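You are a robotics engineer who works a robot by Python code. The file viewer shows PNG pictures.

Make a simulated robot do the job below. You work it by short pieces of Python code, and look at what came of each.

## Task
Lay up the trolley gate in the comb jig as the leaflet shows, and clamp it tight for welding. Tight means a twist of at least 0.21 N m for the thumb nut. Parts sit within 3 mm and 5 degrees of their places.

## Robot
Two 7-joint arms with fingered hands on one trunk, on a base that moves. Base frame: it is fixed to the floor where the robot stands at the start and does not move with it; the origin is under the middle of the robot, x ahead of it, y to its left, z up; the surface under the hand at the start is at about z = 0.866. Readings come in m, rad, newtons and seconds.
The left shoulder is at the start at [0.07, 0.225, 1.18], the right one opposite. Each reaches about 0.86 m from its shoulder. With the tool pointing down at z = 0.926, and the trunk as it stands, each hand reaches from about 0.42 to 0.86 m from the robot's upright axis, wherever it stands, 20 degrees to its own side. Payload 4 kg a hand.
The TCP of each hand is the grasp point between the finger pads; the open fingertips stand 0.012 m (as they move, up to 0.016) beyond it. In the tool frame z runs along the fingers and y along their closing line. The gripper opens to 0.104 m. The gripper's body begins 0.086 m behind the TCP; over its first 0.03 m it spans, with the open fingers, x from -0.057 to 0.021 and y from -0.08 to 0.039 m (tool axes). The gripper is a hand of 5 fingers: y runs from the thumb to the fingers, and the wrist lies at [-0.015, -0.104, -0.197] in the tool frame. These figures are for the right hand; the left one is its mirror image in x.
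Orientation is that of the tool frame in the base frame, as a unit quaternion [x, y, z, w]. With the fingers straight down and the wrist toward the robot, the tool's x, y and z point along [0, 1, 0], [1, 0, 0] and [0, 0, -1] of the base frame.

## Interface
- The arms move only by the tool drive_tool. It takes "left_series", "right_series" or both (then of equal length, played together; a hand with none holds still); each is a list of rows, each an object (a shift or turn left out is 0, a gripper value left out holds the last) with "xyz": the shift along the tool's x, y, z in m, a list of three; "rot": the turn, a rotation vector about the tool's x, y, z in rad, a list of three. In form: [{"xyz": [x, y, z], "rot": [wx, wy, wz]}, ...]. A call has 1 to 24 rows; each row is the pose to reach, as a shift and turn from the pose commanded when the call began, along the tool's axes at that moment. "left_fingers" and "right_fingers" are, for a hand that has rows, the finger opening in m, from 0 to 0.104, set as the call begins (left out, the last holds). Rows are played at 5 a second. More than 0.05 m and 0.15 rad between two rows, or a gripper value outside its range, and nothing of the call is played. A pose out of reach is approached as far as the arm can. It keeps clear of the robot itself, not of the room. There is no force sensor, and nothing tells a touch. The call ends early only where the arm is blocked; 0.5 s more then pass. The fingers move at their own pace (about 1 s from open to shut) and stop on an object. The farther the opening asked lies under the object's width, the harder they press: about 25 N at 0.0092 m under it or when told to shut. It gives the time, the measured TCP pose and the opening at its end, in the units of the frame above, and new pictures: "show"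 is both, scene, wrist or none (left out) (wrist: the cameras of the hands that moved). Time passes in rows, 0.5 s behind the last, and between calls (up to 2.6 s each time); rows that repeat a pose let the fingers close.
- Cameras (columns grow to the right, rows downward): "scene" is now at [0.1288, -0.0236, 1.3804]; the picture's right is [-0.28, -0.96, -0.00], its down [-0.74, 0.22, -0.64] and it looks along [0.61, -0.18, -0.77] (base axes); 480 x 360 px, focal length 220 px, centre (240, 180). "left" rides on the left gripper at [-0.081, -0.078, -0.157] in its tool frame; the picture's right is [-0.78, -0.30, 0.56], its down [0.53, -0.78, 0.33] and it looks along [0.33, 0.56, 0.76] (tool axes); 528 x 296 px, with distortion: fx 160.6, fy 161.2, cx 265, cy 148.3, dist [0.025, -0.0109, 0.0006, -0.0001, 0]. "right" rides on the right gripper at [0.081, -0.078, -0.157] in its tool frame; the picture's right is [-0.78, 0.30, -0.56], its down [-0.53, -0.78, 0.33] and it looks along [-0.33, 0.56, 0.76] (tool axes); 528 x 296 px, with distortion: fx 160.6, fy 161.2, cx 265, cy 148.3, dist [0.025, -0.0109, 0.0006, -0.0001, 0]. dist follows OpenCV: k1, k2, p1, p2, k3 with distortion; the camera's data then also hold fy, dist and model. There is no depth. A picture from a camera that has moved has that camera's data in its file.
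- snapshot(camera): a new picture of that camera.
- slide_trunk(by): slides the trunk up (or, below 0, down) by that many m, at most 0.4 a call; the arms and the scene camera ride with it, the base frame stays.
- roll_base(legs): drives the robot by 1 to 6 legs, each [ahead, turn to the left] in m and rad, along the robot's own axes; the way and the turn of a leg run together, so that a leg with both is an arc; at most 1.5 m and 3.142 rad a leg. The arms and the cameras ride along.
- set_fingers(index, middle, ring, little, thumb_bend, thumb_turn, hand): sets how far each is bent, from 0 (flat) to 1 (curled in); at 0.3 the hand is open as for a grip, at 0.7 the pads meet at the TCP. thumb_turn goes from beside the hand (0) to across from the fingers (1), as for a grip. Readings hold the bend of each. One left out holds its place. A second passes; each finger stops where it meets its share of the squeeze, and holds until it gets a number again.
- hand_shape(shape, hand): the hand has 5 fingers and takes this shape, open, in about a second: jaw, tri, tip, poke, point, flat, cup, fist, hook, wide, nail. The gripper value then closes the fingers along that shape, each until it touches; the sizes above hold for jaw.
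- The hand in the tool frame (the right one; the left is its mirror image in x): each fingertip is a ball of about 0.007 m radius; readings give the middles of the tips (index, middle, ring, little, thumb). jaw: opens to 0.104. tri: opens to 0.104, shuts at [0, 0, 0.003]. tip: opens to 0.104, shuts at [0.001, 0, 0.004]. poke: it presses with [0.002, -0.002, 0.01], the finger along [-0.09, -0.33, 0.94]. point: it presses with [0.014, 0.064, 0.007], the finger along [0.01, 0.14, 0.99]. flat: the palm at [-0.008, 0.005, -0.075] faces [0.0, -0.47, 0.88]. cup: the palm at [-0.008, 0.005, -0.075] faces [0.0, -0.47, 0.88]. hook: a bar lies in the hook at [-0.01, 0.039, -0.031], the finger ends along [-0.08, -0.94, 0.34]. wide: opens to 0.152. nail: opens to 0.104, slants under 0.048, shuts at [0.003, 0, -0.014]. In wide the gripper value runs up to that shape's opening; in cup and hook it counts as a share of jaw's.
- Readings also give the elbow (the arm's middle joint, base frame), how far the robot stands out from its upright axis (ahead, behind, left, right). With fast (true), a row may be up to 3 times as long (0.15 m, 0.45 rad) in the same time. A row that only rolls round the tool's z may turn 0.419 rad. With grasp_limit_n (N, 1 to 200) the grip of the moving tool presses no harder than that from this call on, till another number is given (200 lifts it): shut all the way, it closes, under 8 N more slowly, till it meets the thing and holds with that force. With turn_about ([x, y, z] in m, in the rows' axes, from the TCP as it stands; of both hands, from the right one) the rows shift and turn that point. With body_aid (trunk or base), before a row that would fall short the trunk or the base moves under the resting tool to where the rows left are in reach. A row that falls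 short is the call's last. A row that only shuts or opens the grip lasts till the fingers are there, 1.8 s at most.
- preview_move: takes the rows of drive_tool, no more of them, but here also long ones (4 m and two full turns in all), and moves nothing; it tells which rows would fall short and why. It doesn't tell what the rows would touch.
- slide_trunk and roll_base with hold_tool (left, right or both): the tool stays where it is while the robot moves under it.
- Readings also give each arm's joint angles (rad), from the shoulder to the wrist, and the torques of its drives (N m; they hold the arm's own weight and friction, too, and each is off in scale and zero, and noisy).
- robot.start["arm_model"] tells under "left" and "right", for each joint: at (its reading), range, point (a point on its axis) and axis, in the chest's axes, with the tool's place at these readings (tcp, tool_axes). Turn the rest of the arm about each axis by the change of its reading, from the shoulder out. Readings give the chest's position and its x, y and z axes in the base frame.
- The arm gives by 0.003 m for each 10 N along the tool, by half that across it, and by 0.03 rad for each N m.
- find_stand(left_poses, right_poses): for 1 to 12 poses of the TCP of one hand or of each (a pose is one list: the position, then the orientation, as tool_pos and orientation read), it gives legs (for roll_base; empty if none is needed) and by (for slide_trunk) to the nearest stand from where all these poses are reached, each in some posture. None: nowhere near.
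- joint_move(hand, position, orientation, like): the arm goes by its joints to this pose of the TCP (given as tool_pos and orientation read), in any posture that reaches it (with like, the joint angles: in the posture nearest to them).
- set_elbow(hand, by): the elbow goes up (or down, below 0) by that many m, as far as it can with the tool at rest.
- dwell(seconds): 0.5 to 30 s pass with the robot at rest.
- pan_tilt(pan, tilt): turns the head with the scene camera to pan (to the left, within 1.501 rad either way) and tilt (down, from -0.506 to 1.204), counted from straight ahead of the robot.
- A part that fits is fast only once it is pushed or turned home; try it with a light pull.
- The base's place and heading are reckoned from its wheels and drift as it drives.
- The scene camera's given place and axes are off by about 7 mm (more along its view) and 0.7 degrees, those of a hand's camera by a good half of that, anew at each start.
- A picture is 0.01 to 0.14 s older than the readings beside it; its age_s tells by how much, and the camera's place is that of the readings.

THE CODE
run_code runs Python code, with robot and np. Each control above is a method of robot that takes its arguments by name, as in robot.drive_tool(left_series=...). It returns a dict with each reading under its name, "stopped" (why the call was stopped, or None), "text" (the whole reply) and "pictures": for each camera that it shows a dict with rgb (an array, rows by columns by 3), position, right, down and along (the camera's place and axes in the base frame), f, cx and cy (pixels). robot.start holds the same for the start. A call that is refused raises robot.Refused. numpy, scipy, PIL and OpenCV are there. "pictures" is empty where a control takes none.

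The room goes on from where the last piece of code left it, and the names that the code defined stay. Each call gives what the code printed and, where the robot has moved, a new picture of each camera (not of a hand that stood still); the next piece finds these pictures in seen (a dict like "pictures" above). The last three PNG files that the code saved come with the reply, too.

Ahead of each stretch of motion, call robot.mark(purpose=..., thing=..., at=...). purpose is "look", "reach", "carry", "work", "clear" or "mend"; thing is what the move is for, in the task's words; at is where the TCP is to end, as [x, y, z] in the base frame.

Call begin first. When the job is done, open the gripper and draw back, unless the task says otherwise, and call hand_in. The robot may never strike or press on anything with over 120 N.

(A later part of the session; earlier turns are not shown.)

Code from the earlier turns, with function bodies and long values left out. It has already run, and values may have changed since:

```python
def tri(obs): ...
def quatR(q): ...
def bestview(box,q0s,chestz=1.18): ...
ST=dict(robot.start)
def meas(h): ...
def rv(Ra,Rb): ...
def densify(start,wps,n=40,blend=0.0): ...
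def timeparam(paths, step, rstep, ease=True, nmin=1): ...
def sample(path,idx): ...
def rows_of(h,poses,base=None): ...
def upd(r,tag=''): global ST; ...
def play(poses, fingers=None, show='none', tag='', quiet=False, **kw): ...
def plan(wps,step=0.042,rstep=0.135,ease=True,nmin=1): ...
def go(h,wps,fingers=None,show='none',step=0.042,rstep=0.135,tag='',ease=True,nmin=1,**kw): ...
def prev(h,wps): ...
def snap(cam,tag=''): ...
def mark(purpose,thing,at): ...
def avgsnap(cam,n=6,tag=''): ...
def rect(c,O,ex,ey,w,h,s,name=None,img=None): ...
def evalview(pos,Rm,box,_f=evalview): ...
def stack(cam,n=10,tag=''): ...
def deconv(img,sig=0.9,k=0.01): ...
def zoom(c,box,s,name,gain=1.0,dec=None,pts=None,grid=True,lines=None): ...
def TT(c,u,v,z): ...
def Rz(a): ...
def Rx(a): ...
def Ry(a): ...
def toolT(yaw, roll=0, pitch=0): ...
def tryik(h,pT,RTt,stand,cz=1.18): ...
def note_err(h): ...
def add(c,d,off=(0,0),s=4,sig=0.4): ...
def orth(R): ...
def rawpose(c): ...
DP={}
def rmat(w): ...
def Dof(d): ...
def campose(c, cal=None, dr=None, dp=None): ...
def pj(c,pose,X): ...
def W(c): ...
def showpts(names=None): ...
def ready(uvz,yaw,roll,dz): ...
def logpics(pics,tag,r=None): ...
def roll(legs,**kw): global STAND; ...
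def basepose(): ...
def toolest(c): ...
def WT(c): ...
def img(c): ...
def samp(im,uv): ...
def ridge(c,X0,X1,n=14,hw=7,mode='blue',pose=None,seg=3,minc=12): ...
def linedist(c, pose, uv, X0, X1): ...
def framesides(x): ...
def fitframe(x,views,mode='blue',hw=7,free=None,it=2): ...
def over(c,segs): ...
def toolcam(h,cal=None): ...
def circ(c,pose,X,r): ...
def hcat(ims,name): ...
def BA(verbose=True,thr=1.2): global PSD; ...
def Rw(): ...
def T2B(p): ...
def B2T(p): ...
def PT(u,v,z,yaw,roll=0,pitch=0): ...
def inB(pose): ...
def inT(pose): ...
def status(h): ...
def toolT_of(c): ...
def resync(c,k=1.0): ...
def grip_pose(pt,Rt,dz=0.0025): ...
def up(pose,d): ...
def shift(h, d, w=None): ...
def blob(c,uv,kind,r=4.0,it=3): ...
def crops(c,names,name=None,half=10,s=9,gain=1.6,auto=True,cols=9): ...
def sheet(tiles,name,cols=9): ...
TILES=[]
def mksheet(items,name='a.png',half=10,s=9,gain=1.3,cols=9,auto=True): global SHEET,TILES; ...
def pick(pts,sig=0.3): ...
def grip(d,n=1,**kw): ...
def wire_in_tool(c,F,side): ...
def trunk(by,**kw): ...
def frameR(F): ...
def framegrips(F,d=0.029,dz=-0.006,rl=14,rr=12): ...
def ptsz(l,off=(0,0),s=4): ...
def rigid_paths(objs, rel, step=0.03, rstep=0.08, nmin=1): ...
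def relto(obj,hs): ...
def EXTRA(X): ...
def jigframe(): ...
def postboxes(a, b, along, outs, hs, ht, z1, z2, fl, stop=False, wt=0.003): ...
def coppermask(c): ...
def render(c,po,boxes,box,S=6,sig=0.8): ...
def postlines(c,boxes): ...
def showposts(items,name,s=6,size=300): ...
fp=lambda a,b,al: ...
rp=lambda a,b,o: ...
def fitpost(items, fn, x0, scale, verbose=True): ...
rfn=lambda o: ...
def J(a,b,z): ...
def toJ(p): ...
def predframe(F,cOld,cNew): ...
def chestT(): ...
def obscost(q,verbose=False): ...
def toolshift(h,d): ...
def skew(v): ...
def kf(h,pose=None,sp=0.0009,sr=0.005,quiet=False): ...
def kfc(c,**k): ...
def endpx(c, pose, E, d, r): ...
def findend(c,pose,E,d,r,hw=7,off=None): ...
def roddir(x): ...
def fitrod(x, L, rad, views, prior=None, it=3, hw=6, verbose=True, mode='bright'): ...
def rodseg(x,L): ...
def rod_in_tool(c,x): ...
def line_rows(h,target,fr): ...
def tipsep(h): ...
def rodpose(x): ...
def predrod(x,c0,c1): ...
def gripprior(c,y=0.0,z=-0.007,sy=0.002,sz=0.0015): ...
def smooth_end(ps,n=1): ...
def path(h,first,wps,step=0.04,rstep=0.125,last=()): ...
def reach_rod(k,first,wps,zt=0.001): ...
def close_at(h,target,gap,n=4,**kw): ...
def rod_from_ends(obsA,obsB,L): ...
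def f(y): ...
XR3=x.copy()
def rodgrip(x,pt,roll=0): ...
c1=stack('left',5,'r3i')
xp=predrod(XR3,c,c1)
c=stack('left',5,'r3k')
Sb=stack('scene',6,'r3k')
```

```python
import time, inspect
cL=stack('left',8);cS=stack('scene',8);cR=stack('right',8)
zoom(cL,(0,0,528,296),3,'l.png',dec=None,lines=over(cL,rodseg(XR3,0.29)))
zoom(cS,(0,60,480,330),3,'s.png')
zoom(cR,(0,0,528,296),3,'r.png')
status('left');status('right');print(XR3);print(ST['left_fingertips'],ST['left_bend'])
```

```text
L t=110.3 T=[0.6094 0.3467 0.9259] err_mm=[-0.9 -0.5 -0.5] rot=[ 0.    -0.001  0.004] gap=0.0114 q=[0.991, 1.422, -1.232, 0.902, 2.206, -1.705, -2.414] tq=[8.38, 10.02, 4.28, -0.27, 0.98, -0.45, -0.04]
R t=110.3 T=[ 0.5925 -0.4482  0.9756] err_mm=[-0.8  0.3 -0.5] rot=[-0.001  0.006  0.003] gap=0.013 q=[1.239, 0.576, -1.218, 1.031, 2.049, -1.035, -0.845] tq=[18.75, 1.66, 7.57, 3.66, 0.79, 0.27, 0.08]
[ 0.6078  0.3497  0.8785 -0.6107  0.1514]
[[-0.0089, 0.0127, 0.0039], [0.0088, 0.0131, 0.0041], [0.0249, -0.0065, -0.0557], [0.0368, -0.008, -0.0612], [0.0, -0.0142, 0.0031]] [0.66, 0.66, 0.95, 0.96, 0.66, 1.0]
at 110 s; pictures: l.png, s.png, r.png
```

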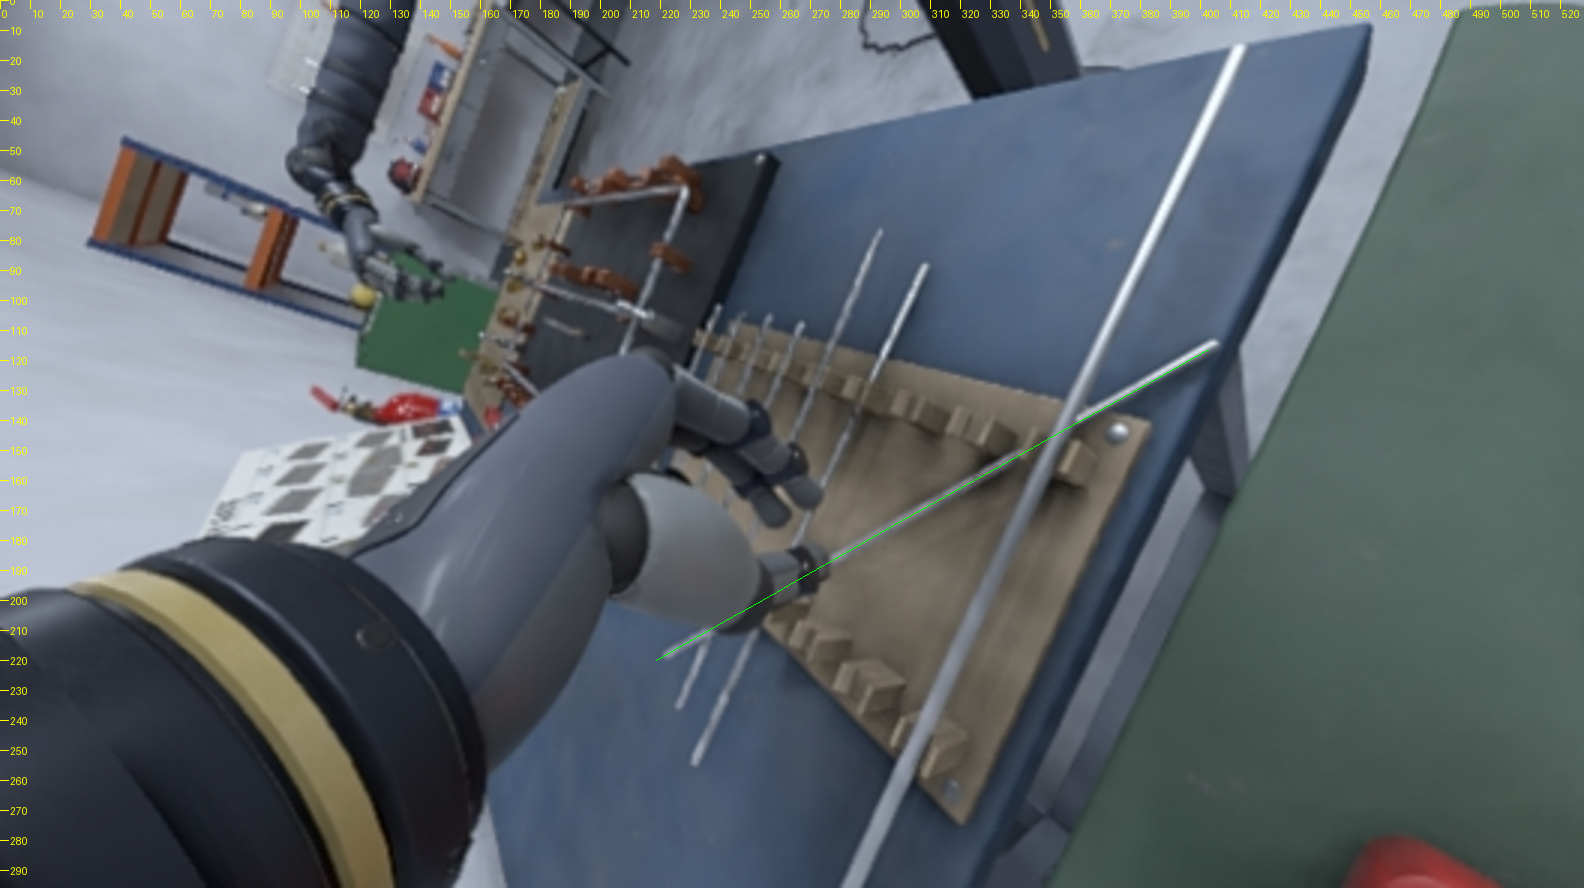

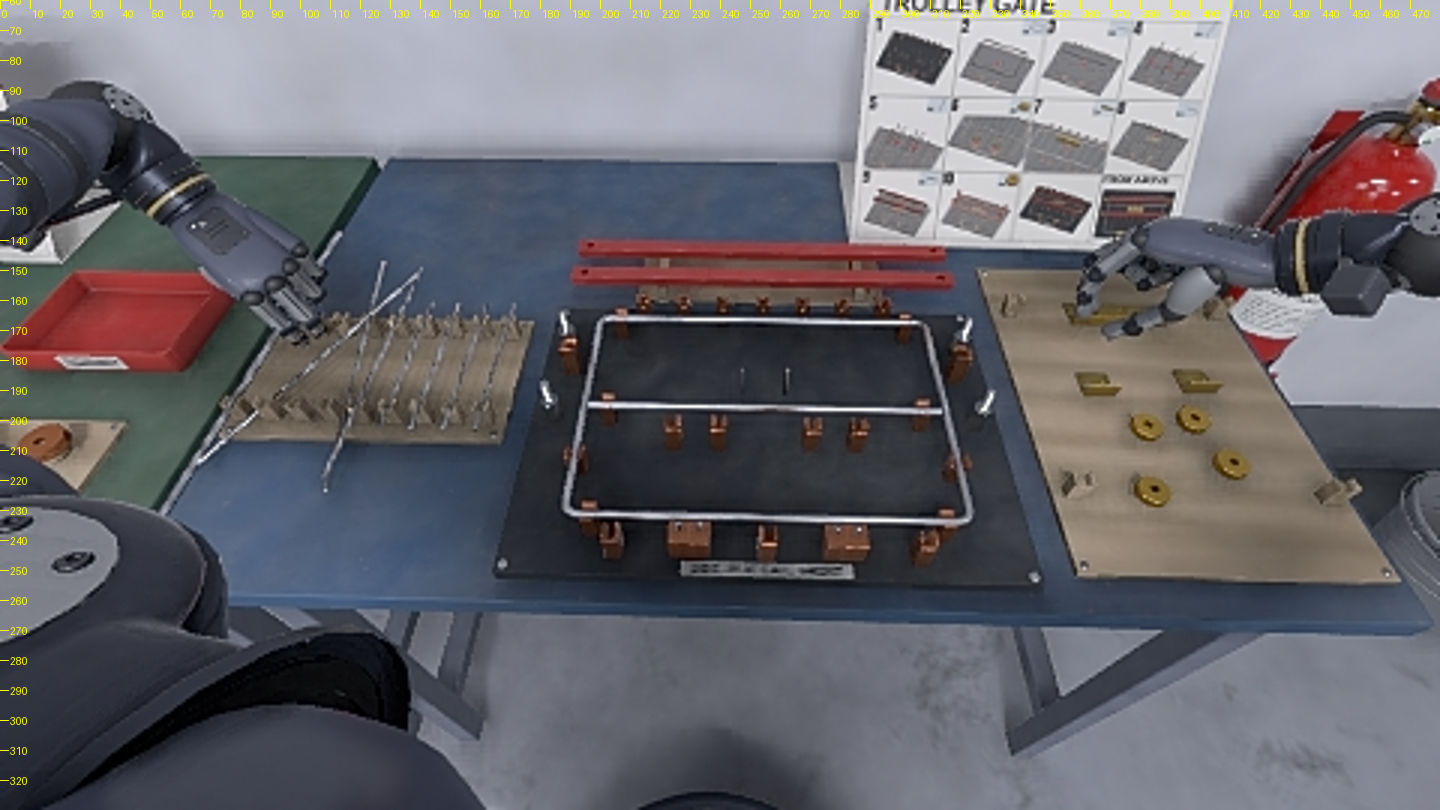

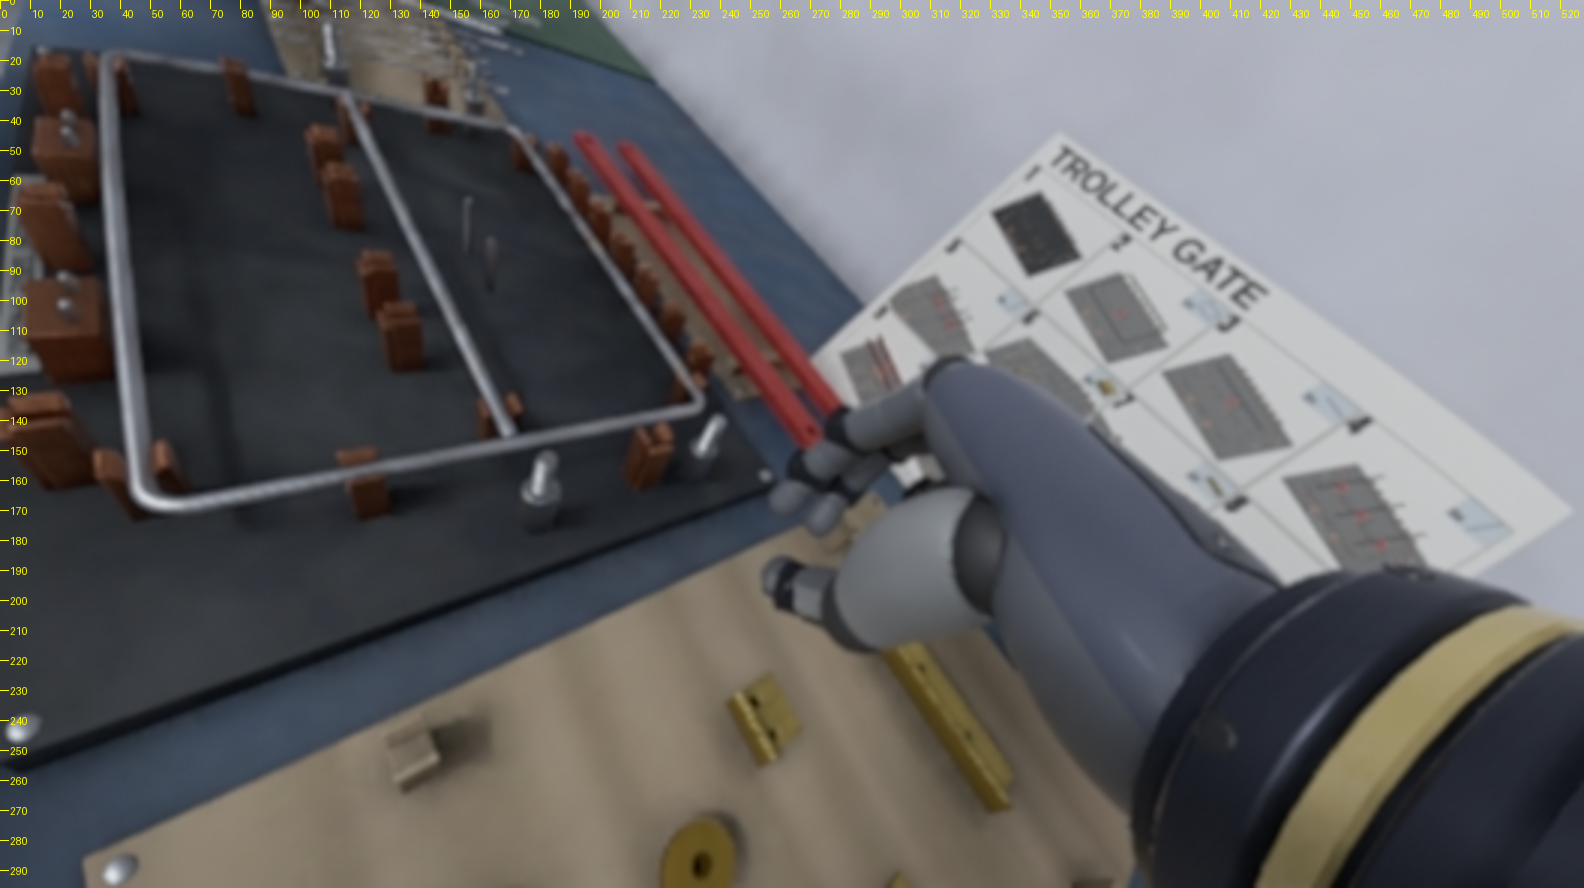

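```python
x3=fitrod(XR3,0.29,0.002,[(cL,[(-0.14,-0.105),(-0.075,-0.005),(0.11,0.14)],[-1,1]),(cS,[(-0.085,0.04),(0.06,0.13)],[1])],it=3,hw=4)
print(XR3,x3,np.degrees(x3[3:]))
e0=tri([W(cL),W(cS)],[(308.5,88),(108.5,223.5)]) if False else None
A=zoom(cL,(200,60,430,280),5,None,lines=over(cL,rodseg(x3,0.29)));B=zoom(cS,(50,130,180,240),8,None,lines=over(cS,rodseg(x3,0.29)))
A.save('l.png');B.save('s.png')
```

```text
lines [(102, 15, -0.05, 0.21), (103, 18, -0.27, 0.27)] ends [(102, -1, 0.09), (102, 1, 0.57), (103, 1, -0.1)]
[ 0.6078  0.3497  0.8785 -0.6107  0.1514] [ 0.6048  0.3503  0.8759 -0.6086  0.1418] [-34.8686   8.1217]
at 110 s; pictures: l.png, s.png
```

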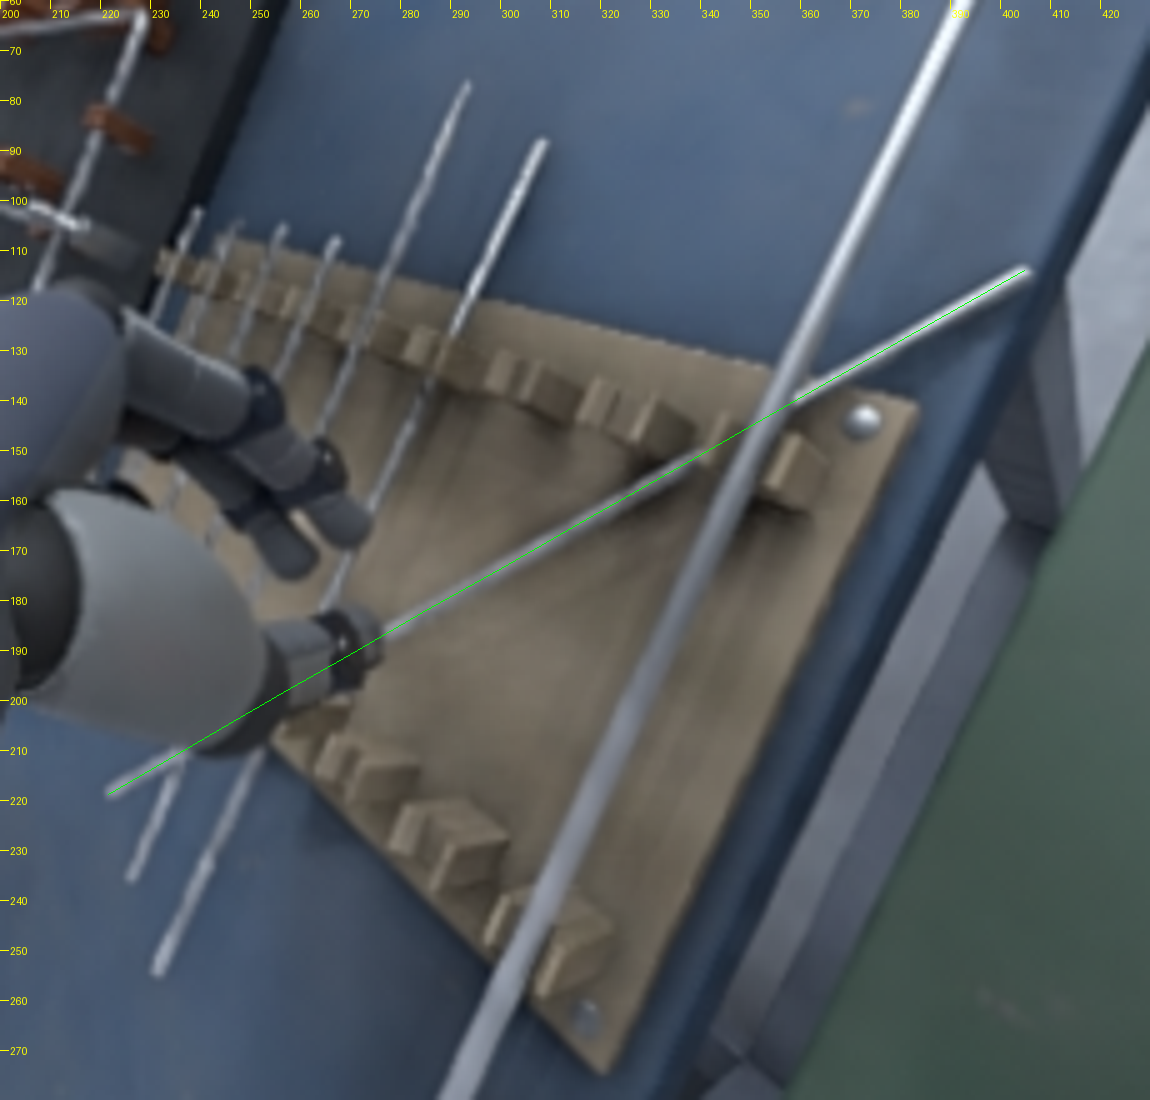

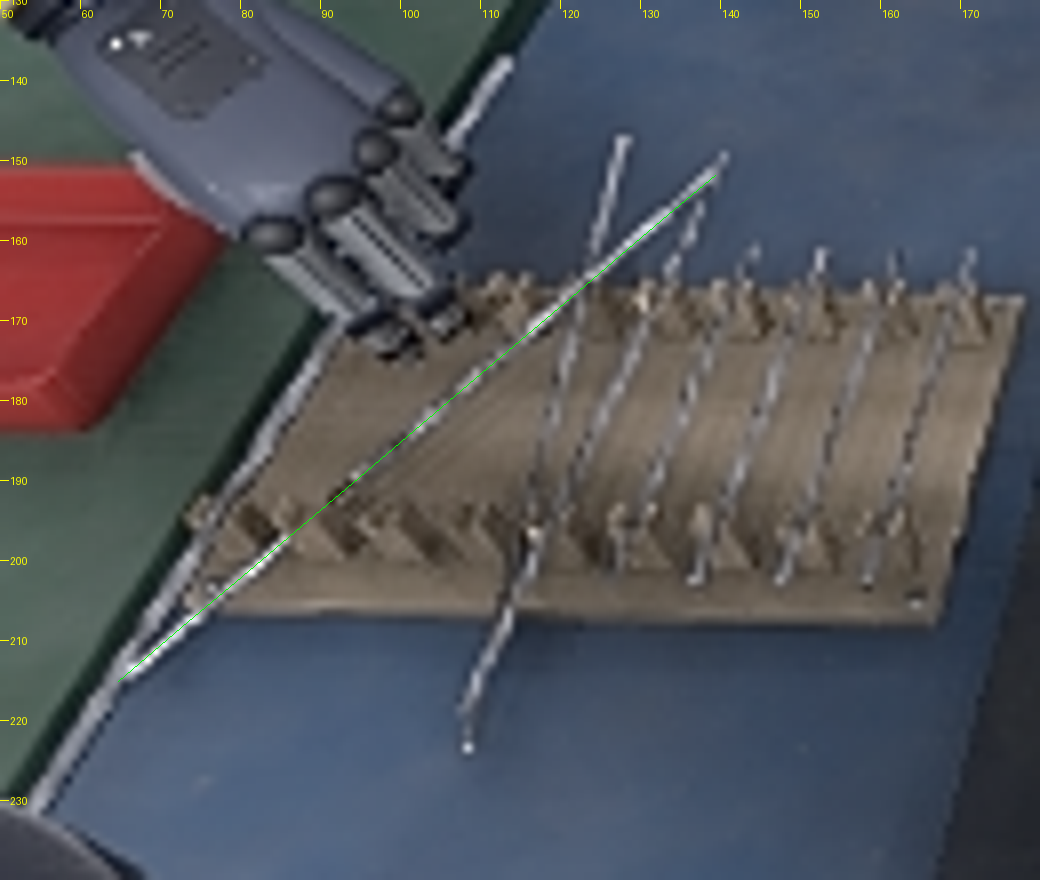

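```python
def endprior(L,rad,obs,extra=None):
    def f(y):
        d=roddir(y);r=[]
        for c,e,uv,s in obs:
            r+=list((pj(c,campose(c),(y[:3]+e*L/2*d)[None])[0]-np.array(uv))/s)
        if extra: r+=list(extra(y))
        return np.array(r)
    return f
print(tri([(W(cL),405.5,113.8),(W(cS),65.8,214.3)]),tri([(W(cL),221.3,218.7),(W(cS),140.7,149.3)]))
print(tri([(W(cL),308.7,88),(W(cS),108.0,220)]),tri([(W(cL),231.3,255),(W(cS),128,147)]))
print(tri([(W(cL),293.5,76.5),(W(cS),108.5,223.5)]),tri([(W(cL),226,236),(W(cS),137.5,155)]))
x3=fitrod(XR3,0.29,0.002,[(cL,[(-0.14,-0.105),(-0.075,-0.005),(0.11,0.14)],[-1,1]),(cS,[(-0.085,0.04),(0.06,0.13)],[])],it=3,hw=4,prior=endprior(0.29,0.002,[(cS,1,(140.7,149.3),0.5)]))
print(x3,rodseg(x3,0.29))
A=zoom(cL,(200,190,260,260),12,None,lines=over(cL,rodseg(x3,0.29)),dec=None);B=zoom(cS,(100,135,160,205),12,None,lines=over(cS,rodseg(x3,0.29)));C=zoom(cS,(55,185,125,235),12,None)
hcat([A,B],'l.png');C.save('s.png')
```

```text
(array([0.4883, 0.4318, 0.8562]), [array([-1.9,  1.1]), array([-0.7,  0.3])]) (array([0.7276, 0.2649, 0.8981]), [array([-2.4,  1.7]), array([-0.1,  1.3])])
(array([0.4681, 0.2966, 0.8584]), [array([-2. ,  1.7]), array([-1.2,  1. ])]) (array([0.748 , 0.3184, 0.8948]), [array([-0.5,  0.4]), array([0. , 0.2])])
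(array([0.453 , 0.2751, 0.8759]), [array([ 1.3, -1.2]), array([ 0.8, -0.7])]) (array([0.7367, 0.2852, 0.8807]), [array([ 4.9, -4. ]), array([ 0. , -2.6])])
  lines [(102, 14, 0.0, 0.14), (103, 18, -0.16, 0.19)] ends [(102, -1, 0.18), (102, 1, 5.54)]
[ 0.6128  0.3447  0.8773 -0.6061  0.1498] [(array([0.4949, 0.4263, 0.8556]), array([0.7306, 0.263 , 0.8989]))]
at 110 s; pictures: l.png, s.png
```

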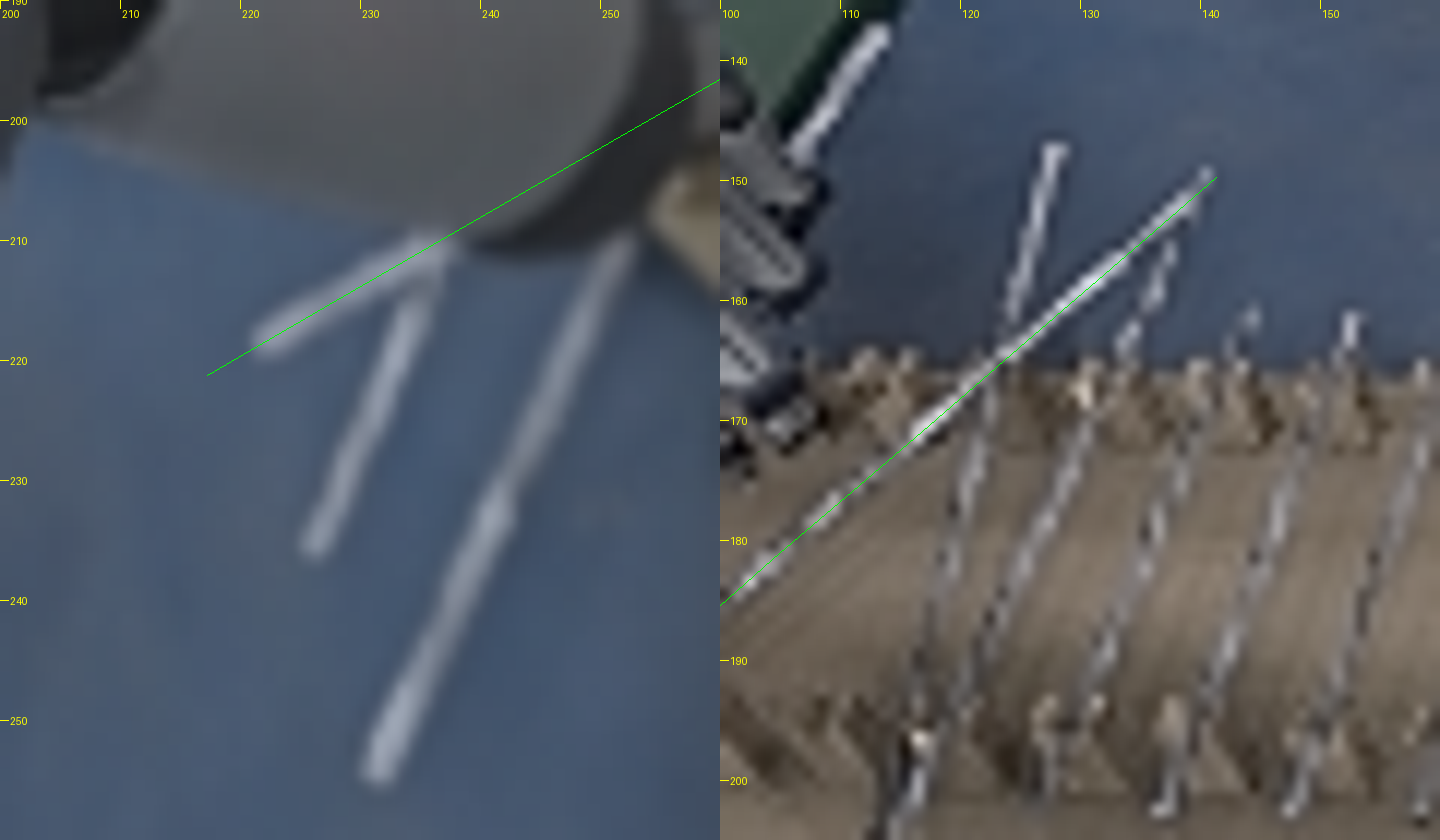

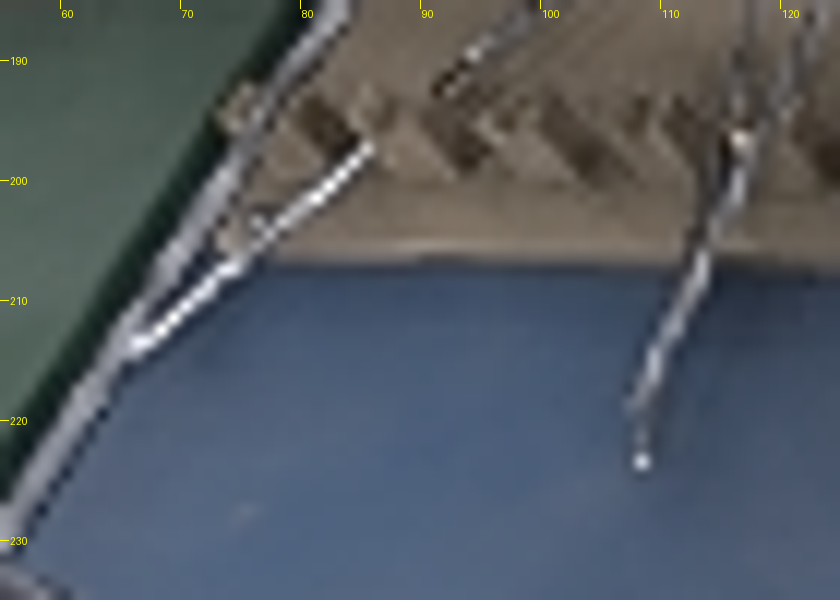

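```python
mksheet([(cL,'sFL r5n r5f r6n r7n r8n r9n r1n stFL'),(cS,'sFL sFR stFL stFR stBL hAL hBL hAR hBR rkFR r5n r5f r7n r8n r7f r9f r1f trFL n4 pinR')],'a.png',half=9,s=9,cols=8)
print([(i,t[0]['cam'],t[1]) for i,t in enumerate(TILES)])
```

```text
[(0, 'left', 'sFL'), (1, 'left', 'r5n'), (2, 'left', 'r5f'), (3, 'left', 'r6n'), (4, 'left', 'r7n'), (5, 'left', 'r8n'), (6, 'left', 'r9n'), (7, 'left', 'r1n'), (8, 'left', 'stFL'), (9, 'scene', 'sFL'), (10, 'scene', 'sFR'), (11, 'scene', 'stFL'), (12, 'scene', 'stFR'), (13, 'scene', 'stBL'), (14, 'scene', 'hAL'), (15, 'scene', 'hBL'), (16, 'scene', 'hAR'), (17, 'scene', 'hBR'), (18, 'scene', 'rkFR'), (19, 'scene', 'r5n'), (20, 'scene', 'r5f'), (21, 'scene', 'r7n'), (22, 'scene', 'r8n'), (23, 'scene', 'r7f'), (24, 'scene', 'r9f'), (25, 'scene', 'r1f'), (26, 'scene', 'trFL'), (27, 'scene', 'n4'), (28, 'scene', 'pinR')]
at 110 s; pictures: a.png
```

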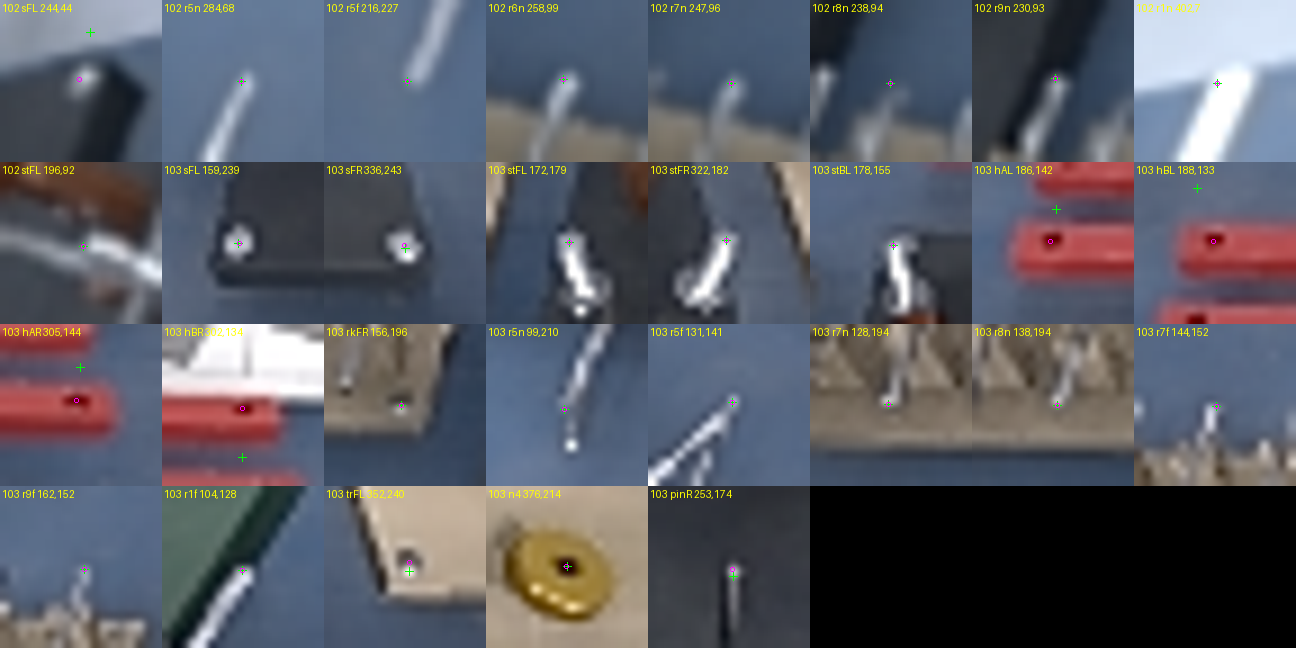

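```python
pick([(85,77),(247,77),(415,81),(567,77),(735,83),(1060,80),(1227,75)],0.4)
pick([(239,243),(404,246),(569,241),(727,240),(1051,241),(1214,241),(77,401),(243,408),(402,406),(409,562),(567,566),(732,571)],0.3)
BA(False)
JC,JA=jigframe();print(JC,JA,np.round(DP.get(102)*1000,1),np.round(DP.get(103)*1000,1))
x3=fitrod([0.6048,0.3503,0.8759,-0.6086,0.1418],0.29,0.002,[(cL,[(-0.14,-0.105),(-0.075,-0.005),(0.11,0.14)],[-1,1]),(cS,[(-0.085,0.04),(0.06,0.11),(-0.135,-0.1)],[])],it=3,hw=4)
print(x3,rodseg(x3,0.29))
a=tri([(W(cL),308.7,88),(W(cS),108.5,223.5)]);b=tri([(W(cL),231.3,255),(W(cS),128,147)]);print(a,b,np.linalg.norm(a[0]-b[0]))
d=b[0]-a[0];d/=np.linalg.norm(d);x4=np.r_[(a[0]+b[0])/2,np.arctan2(d[1],d[0]),np.arcsin(d[2])]
x4=fitrod(x4,0.29,0.002,[(cL,[(-0.14,-0.07),(-0.05,-0.01),(0.09,0.14)],[-1,1]),(cS,[(-0.03,0.04),(0.09,0.14)],[1])],it=3,hw=4,prior=endprior(0.29,0.002,[(cS,-1,(108.5,223.5),0.5)]))
print(x4,rodseg(x4,0.29))
A=zoom(cL,(200,60,430,280),4,None,lines=over(cL,rodseg(x3,0.29)+rodseg(x4,0.29)));B=zoom(cS,(50,130,160,240),8,None,lines=over(cS,rodseg(x3,0.29)+rodseg(x4,0.29)))
hcat([A,B],'l.png')
```

```text
scene [ 0.3  7.2 -4.  12.   2.9  7.2] sd [1.  1.2 0.9 1.7 1.3 0.8]
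left [ 2.2  1.1 -1.8 -4.5 -4.7  1. ] sd [0.5 0.5 0.8 1.1 0.9 1. ]
right [-2.6 -1.   2.8  0.6 -1.7 -5.1] sd [0.4 0.4 0.8 1.1 1.  0.9]
drift 2 [  1.   -1.6 -10.2]
drift 3 [-3.  -1.6  8.8]
drift 4 [-2.1 -0.5 -3.6]
drift 5 [-2.8 -0.2  0.9]
[ 0.5402 -0.1346  0.    ] -0.26953662384281735 [ 0.4 -0.4  0.1 -0.4 -0.3  0.1] [-0.  0. -0.  0.  0.  0.]
  lines [(102, 15, -0.05, 0.19), (103, 20, -0.17, 0.34)] ends [(102, -1, 0.1), (102, 1, 0.32)]
[ 0.6055  0.3496  0.8759 -0.6099  0.1385] [(array([0.4878, 0.4319, 0.8559]), array([0.7232, 0.2674, 0.8959]))]
(array([0.4629, 0.2929, 0.8521]), [array([-0.3,  0.3]), array([-0.2,  0.2])]) (array([0.748 , 0.3183, 0.8951]), [array([-0.2,  0.2]), array([0. , 0.1])]) 0.28946529453348335
  lines [(102, 19, 0.01, 0.09), (103, 11, -0.13, 0.11)] ends [(102, -1, 0.4), (102, 1, 0.36), (103, 1, 0.08)]
[0.6047 0.3048 0.8727 0.0916 0.1536] [(array([0.462 , 0.2917, 0.8506]), array([0.7474, 0.3179, 0.8949]))]
at 110 s; pictures: l.png
```

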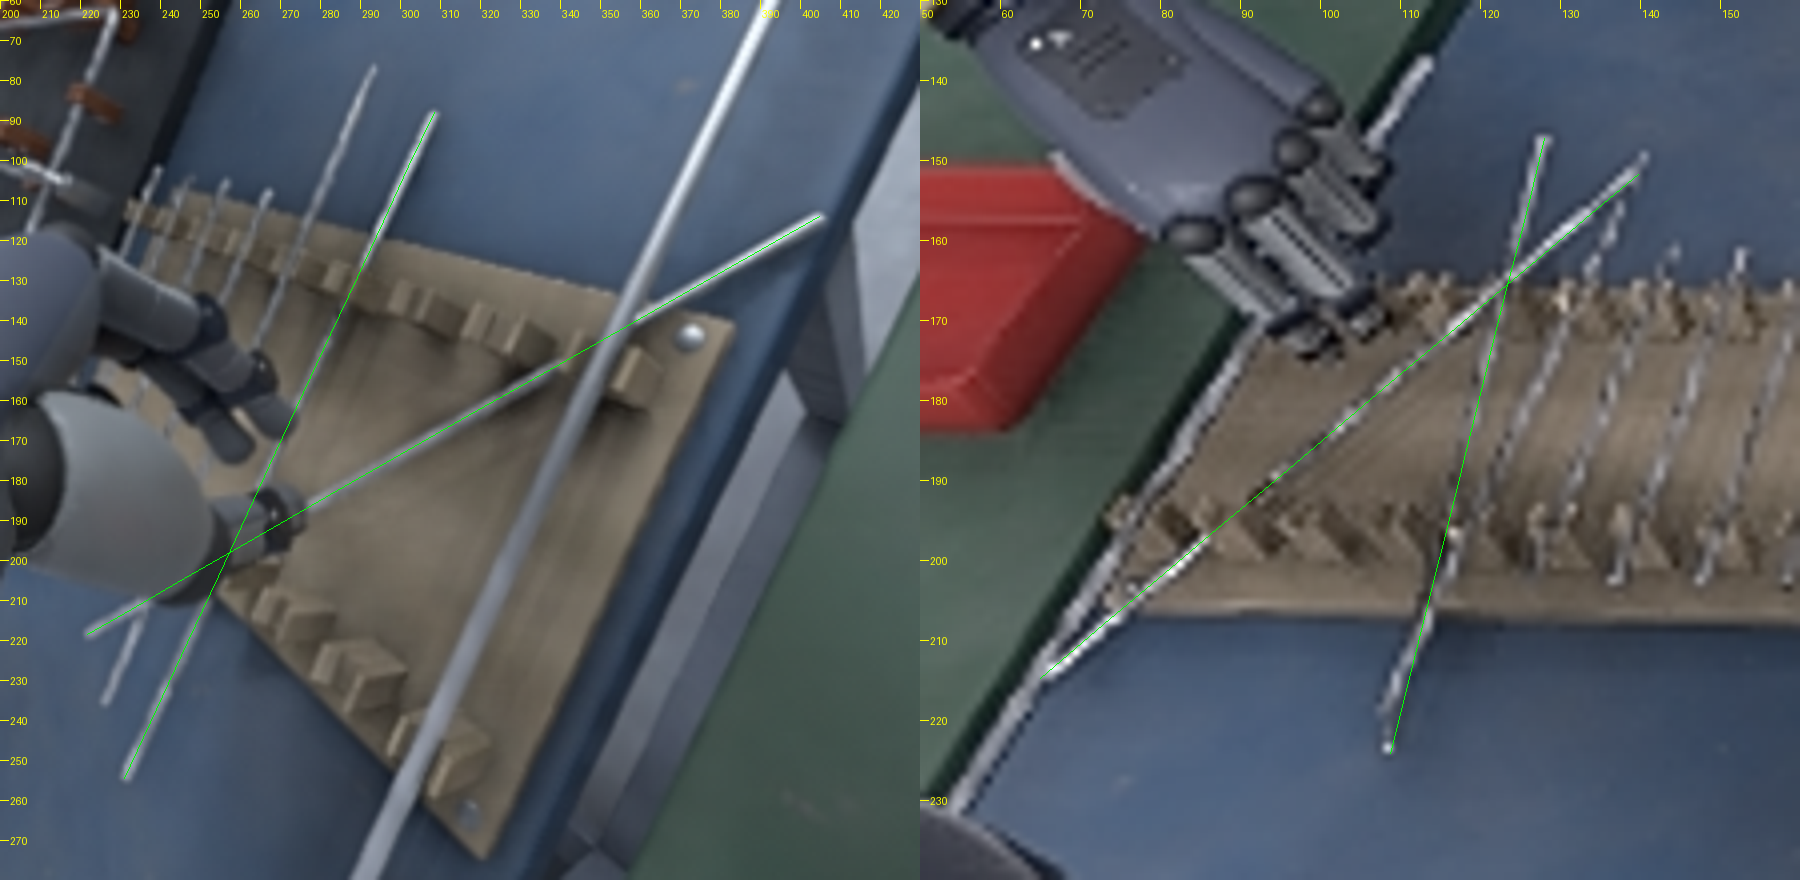

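```python
XR3=x3;XR4=x4
kfc(cL)
G=rodgrip(XR3,[0,0,0.0026]);print(G[0])
mark('reach','long thin rod',T2B(G[0]))
ps=path('left',[],[inB(up(G,0.014))],last=[inB(up(G,z)) for z in(0.005,0.001,0)])
print(len(ps))
play({'left':ps},tag='r3 down')
c=stack('left',8);status('left');print(rod_in_tool(c,XR3))
zoom(c,(200,100,420,240),6,'l.png',lines=over(c,rodseg(XR3,0.29)+rodseg(XR4,0.29)))
```

```text
left kf z [ 0.7 -1.2 -0.7] [-0.1 -2.   4. ] d [ 0.2 -0.3 -0.2] [ 0.  -0.1  0.3]
[0.6052 0.3498 0.8785]
4
L t=111.8 T=[0.6048 0.3494 0.8791] err_mm=[-0.4 -0.4  0.6] rot=[ 0.002 -0.006  0.002] gap=0.0114 q=[0.977, 1.377, -1.377, 0.838, 2.279, -1.621, -2.505] tq=[9.04, 10.79, 3.95, -0.65, 0.89, -0.53, -0.04]
L t=111.8 T=[0.6048 0.3494 0.8791] err_mm=[-0.4 -0.4  0.6] rot=[ 0.002 -0.006  0.002] gap=0.0114 q=[0.977, 1.377, -1.377, 0.838, 2.279, -1.621, -2.505] tq=[9.04, 10.79, 3.95, -0.65, 0.89, -0.53, -0.04]
(array([-0.0003, -0.0003,  0.0026]), array([1.    , 0.0015, 0.0032]))
at 112 s; pictures: scene, left, l.png
```

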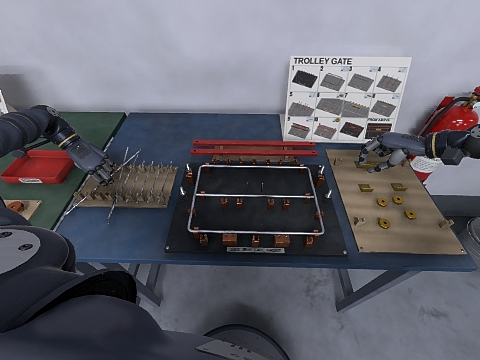

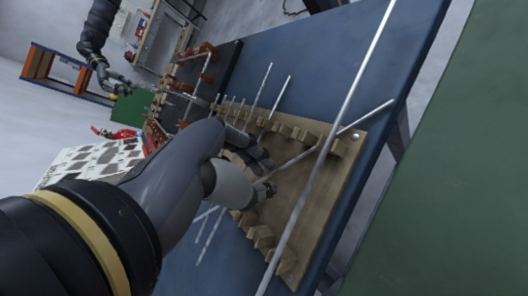

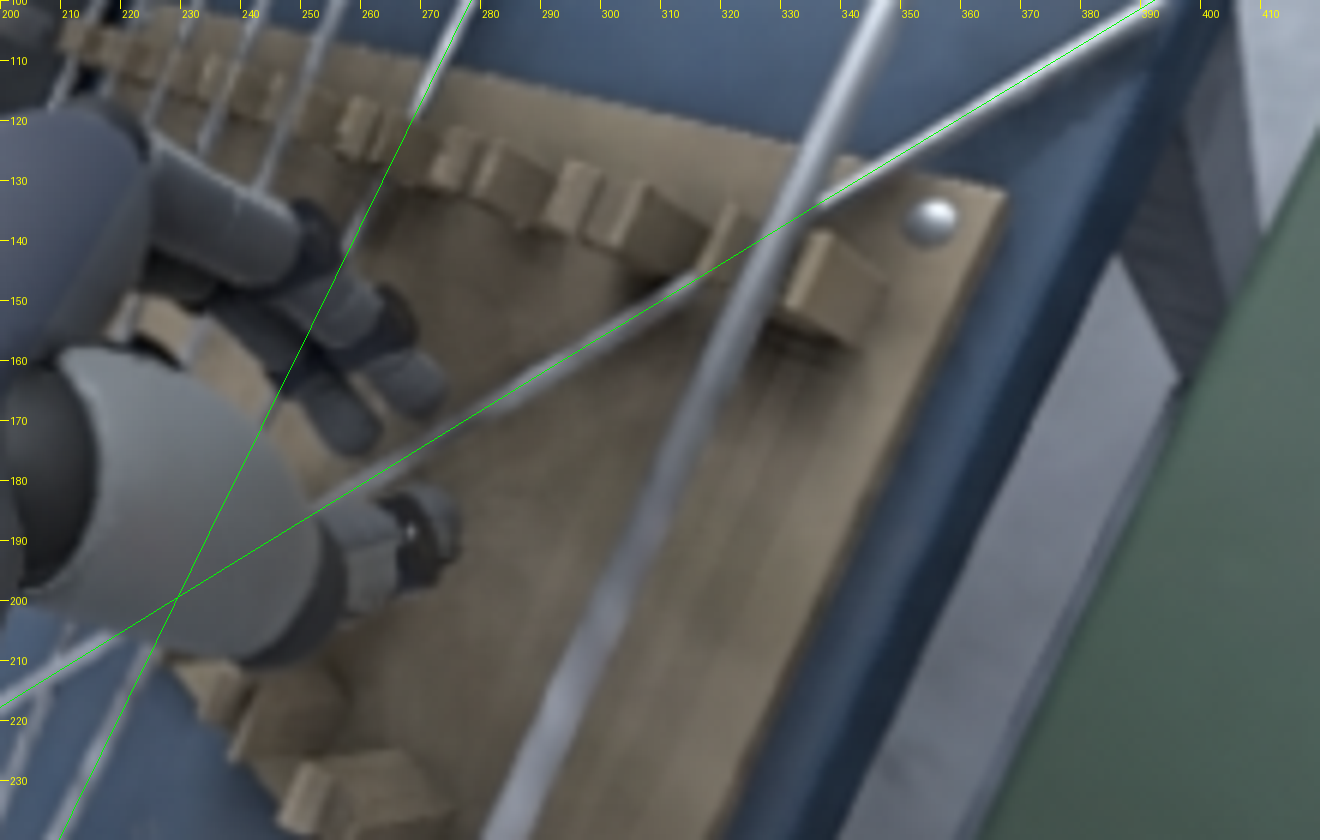

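```python
c0=c
mark('carry','long thin rod',T2B(G[0]+[0,0,0.006]))
r=grip({'left':0.0},grasp_limit_n=2)
print(tipsep('left'))
c1=stack('left',4)
zoom(c1,(200,100,420,240),6,'l.png',lines=over(c1,rodseg(XR3,0.29)))
print(r['text'][:900])
```

```text
L t=112.7 T=[0.6048 0.3497 0.8793] err_mm=[-0.4 -0.1  0.8] rot=[ 0.002 -0.006  0.002] gap=0.0001 q=[0.979, 1.377, -1.377, 0.838, 2.279, -1.621, -2.505] tq=[8.34, 9.82, 3.96, -0.96, 0.96, -0.48, -0.1]
   tips [[-9.6, 6.8, 5.0], [8.2, 7.3, 3.8], [-0.1, -8.7, 3.8]] [0.68, 0.69, 0.95, 0.96, 0.7, 1.0]
0.01575
t: 112.7
left_tool_pos: [0.6673, 0.2154, 0.8793]
left_orientation: [0.915, -0.397, 0.066, 0.026]
left_finger_gap: 0.0001
left_shape: tri
left_bend: [0.68, 0.69, 0.95, 0.96, 0.7, 1.0]
left_fingertips: [[-0.0096, 0.0068, 0.005], [0.0082, 0.0073, 0.0038], [0.0249, -0.0065, -0.0557], [0.0368, -0.008, -0.0612], [-0.0001, -0.0087, 0.0038]]
left_joint angles: [0.979, 1.377, -1.377, 0.838, 2.279, -1.621, -2.505]
left_joint torques: [8.34, 9.82, 3.96, -0.96, 0.96, -0.48, -0.1]
left_elbow: [0.4413, 0.2819, 1.1833]
right_tool_pos: [0.4886, -0.5623, 0.9756]
right_orientation: [0.506, 0.846, 0.166, -0.026]
right_finger_gap: 0.013
right_shape: tri
right_bend: [0.65, 0.65, 0.95, 0.96, 0.66, 1.0]
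right_fingertips: [[0.0086, 0.0135, 0.0046], [-0.009, 0.0135, 0.0038], [-0.0256, -0.0064, -0.0556], [-0.0359, -0.0076, -0.0621], [-0.0011, -0.0154, 0.0029]]
right_joint angles: [1.239, 0.576, -1.218, 1.031, 2.0
at 113 s; pictures: scene, left, l.png
```

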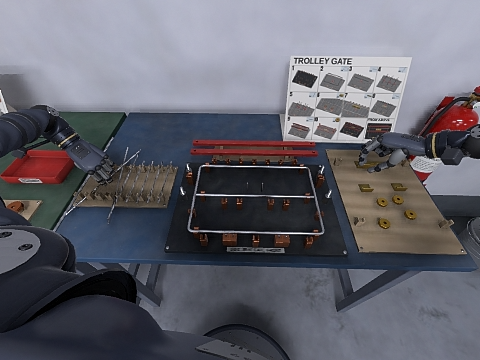

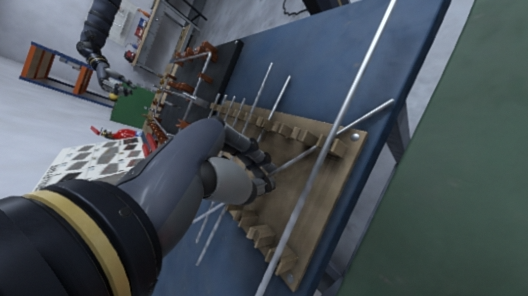

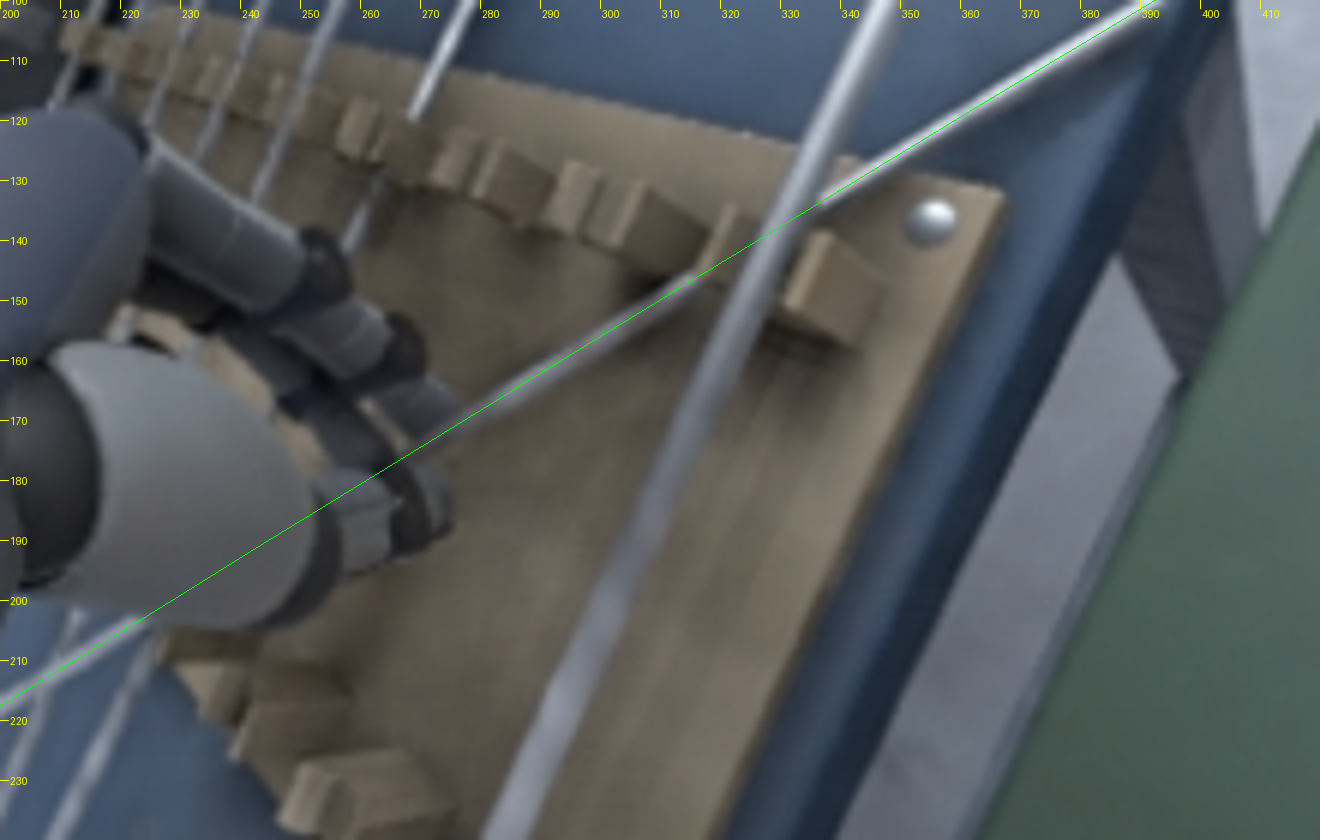

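```python
c2=stack('left',4);print(ST['t'],tipsep('left'),ST['left_fingertips'],ST['left_finger_gap'],ST['left_bend'])
hcat([zoom(x,(230,140,310,210),9,None,lines=over(x,rodseg(XR3,0.29))) for x in(c1,c2)],'l.png')
```

```text
112.7 0.01575 [[-0.0096, 0.0068, 0.005], [0.0082, 0.0073, 0.0038], [0.0249, -0.0065, -0.0557], [0.0368, -0.008, -0.0612], [-0.0001, -0.0087, 0.0038]] 0.0001 [0.68, 0.69, 0.95, 0.96, 0.7, 1.0]
at 113 s; pictures: l.png
```

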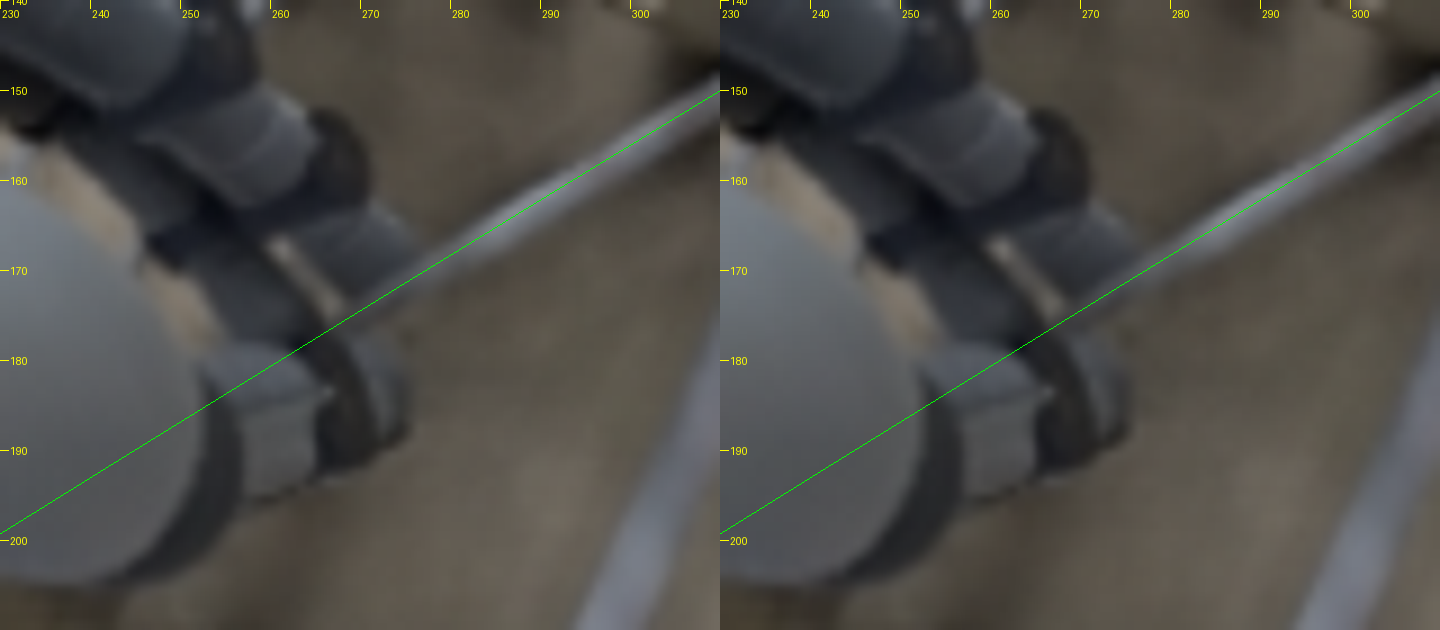

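```python
d3=roddir(XR3)
P1=[(G[0]+np.array([0,0,z])+d3*s,G[1]) for z,s in((0.003,0.001),(0.006,0.006),(0.007,0.012))]
mark('carry','long thin rod',T2B(P1[-1][0]))
play({'left':[inB(p) for p in P1]},tag='r3 lift')
print(tipsep('left'),ST['left_fingertips'])
c3=stack('left',4);s3=stack('scene',4);print(ST['t'],tipsep('left'))
xp=predrod(XR3,c0,c3)
zoom(c3,(180,80,420,240),6,'l.png',lines=over(c3,rodseg(xp,0.29)))
zoom(s3,(50,130,160,240),8,'s.png',lines=over(s3,rodseg(xp,0.29)))
```

```text
L t=113.8 T=[0.6156 0.343  0.8857] err_mm=[ 0.6  0.  -1.4] rot=[ 0.002 -0.006  0.002] gap=0.0001 q=[1.009, 1.353, -1.361, 0.82, 2.251, -1.644, -2.477] tq=[9.27, 9.52, 4.02, -0.29, 0.91, -0.4, -0.05]
0.0149 [[-0.0096, 0.0068, 0.005], [0.0078, 0.0084, 0.0037], [0.0255, -0.0067, -0.0577], [0.0362, -0.0079, -0.064], [0.0, -0.0073, 0.0042]]
113.8 0.0149
at 114 s; pictures: scene, left, l.png, s.png
```

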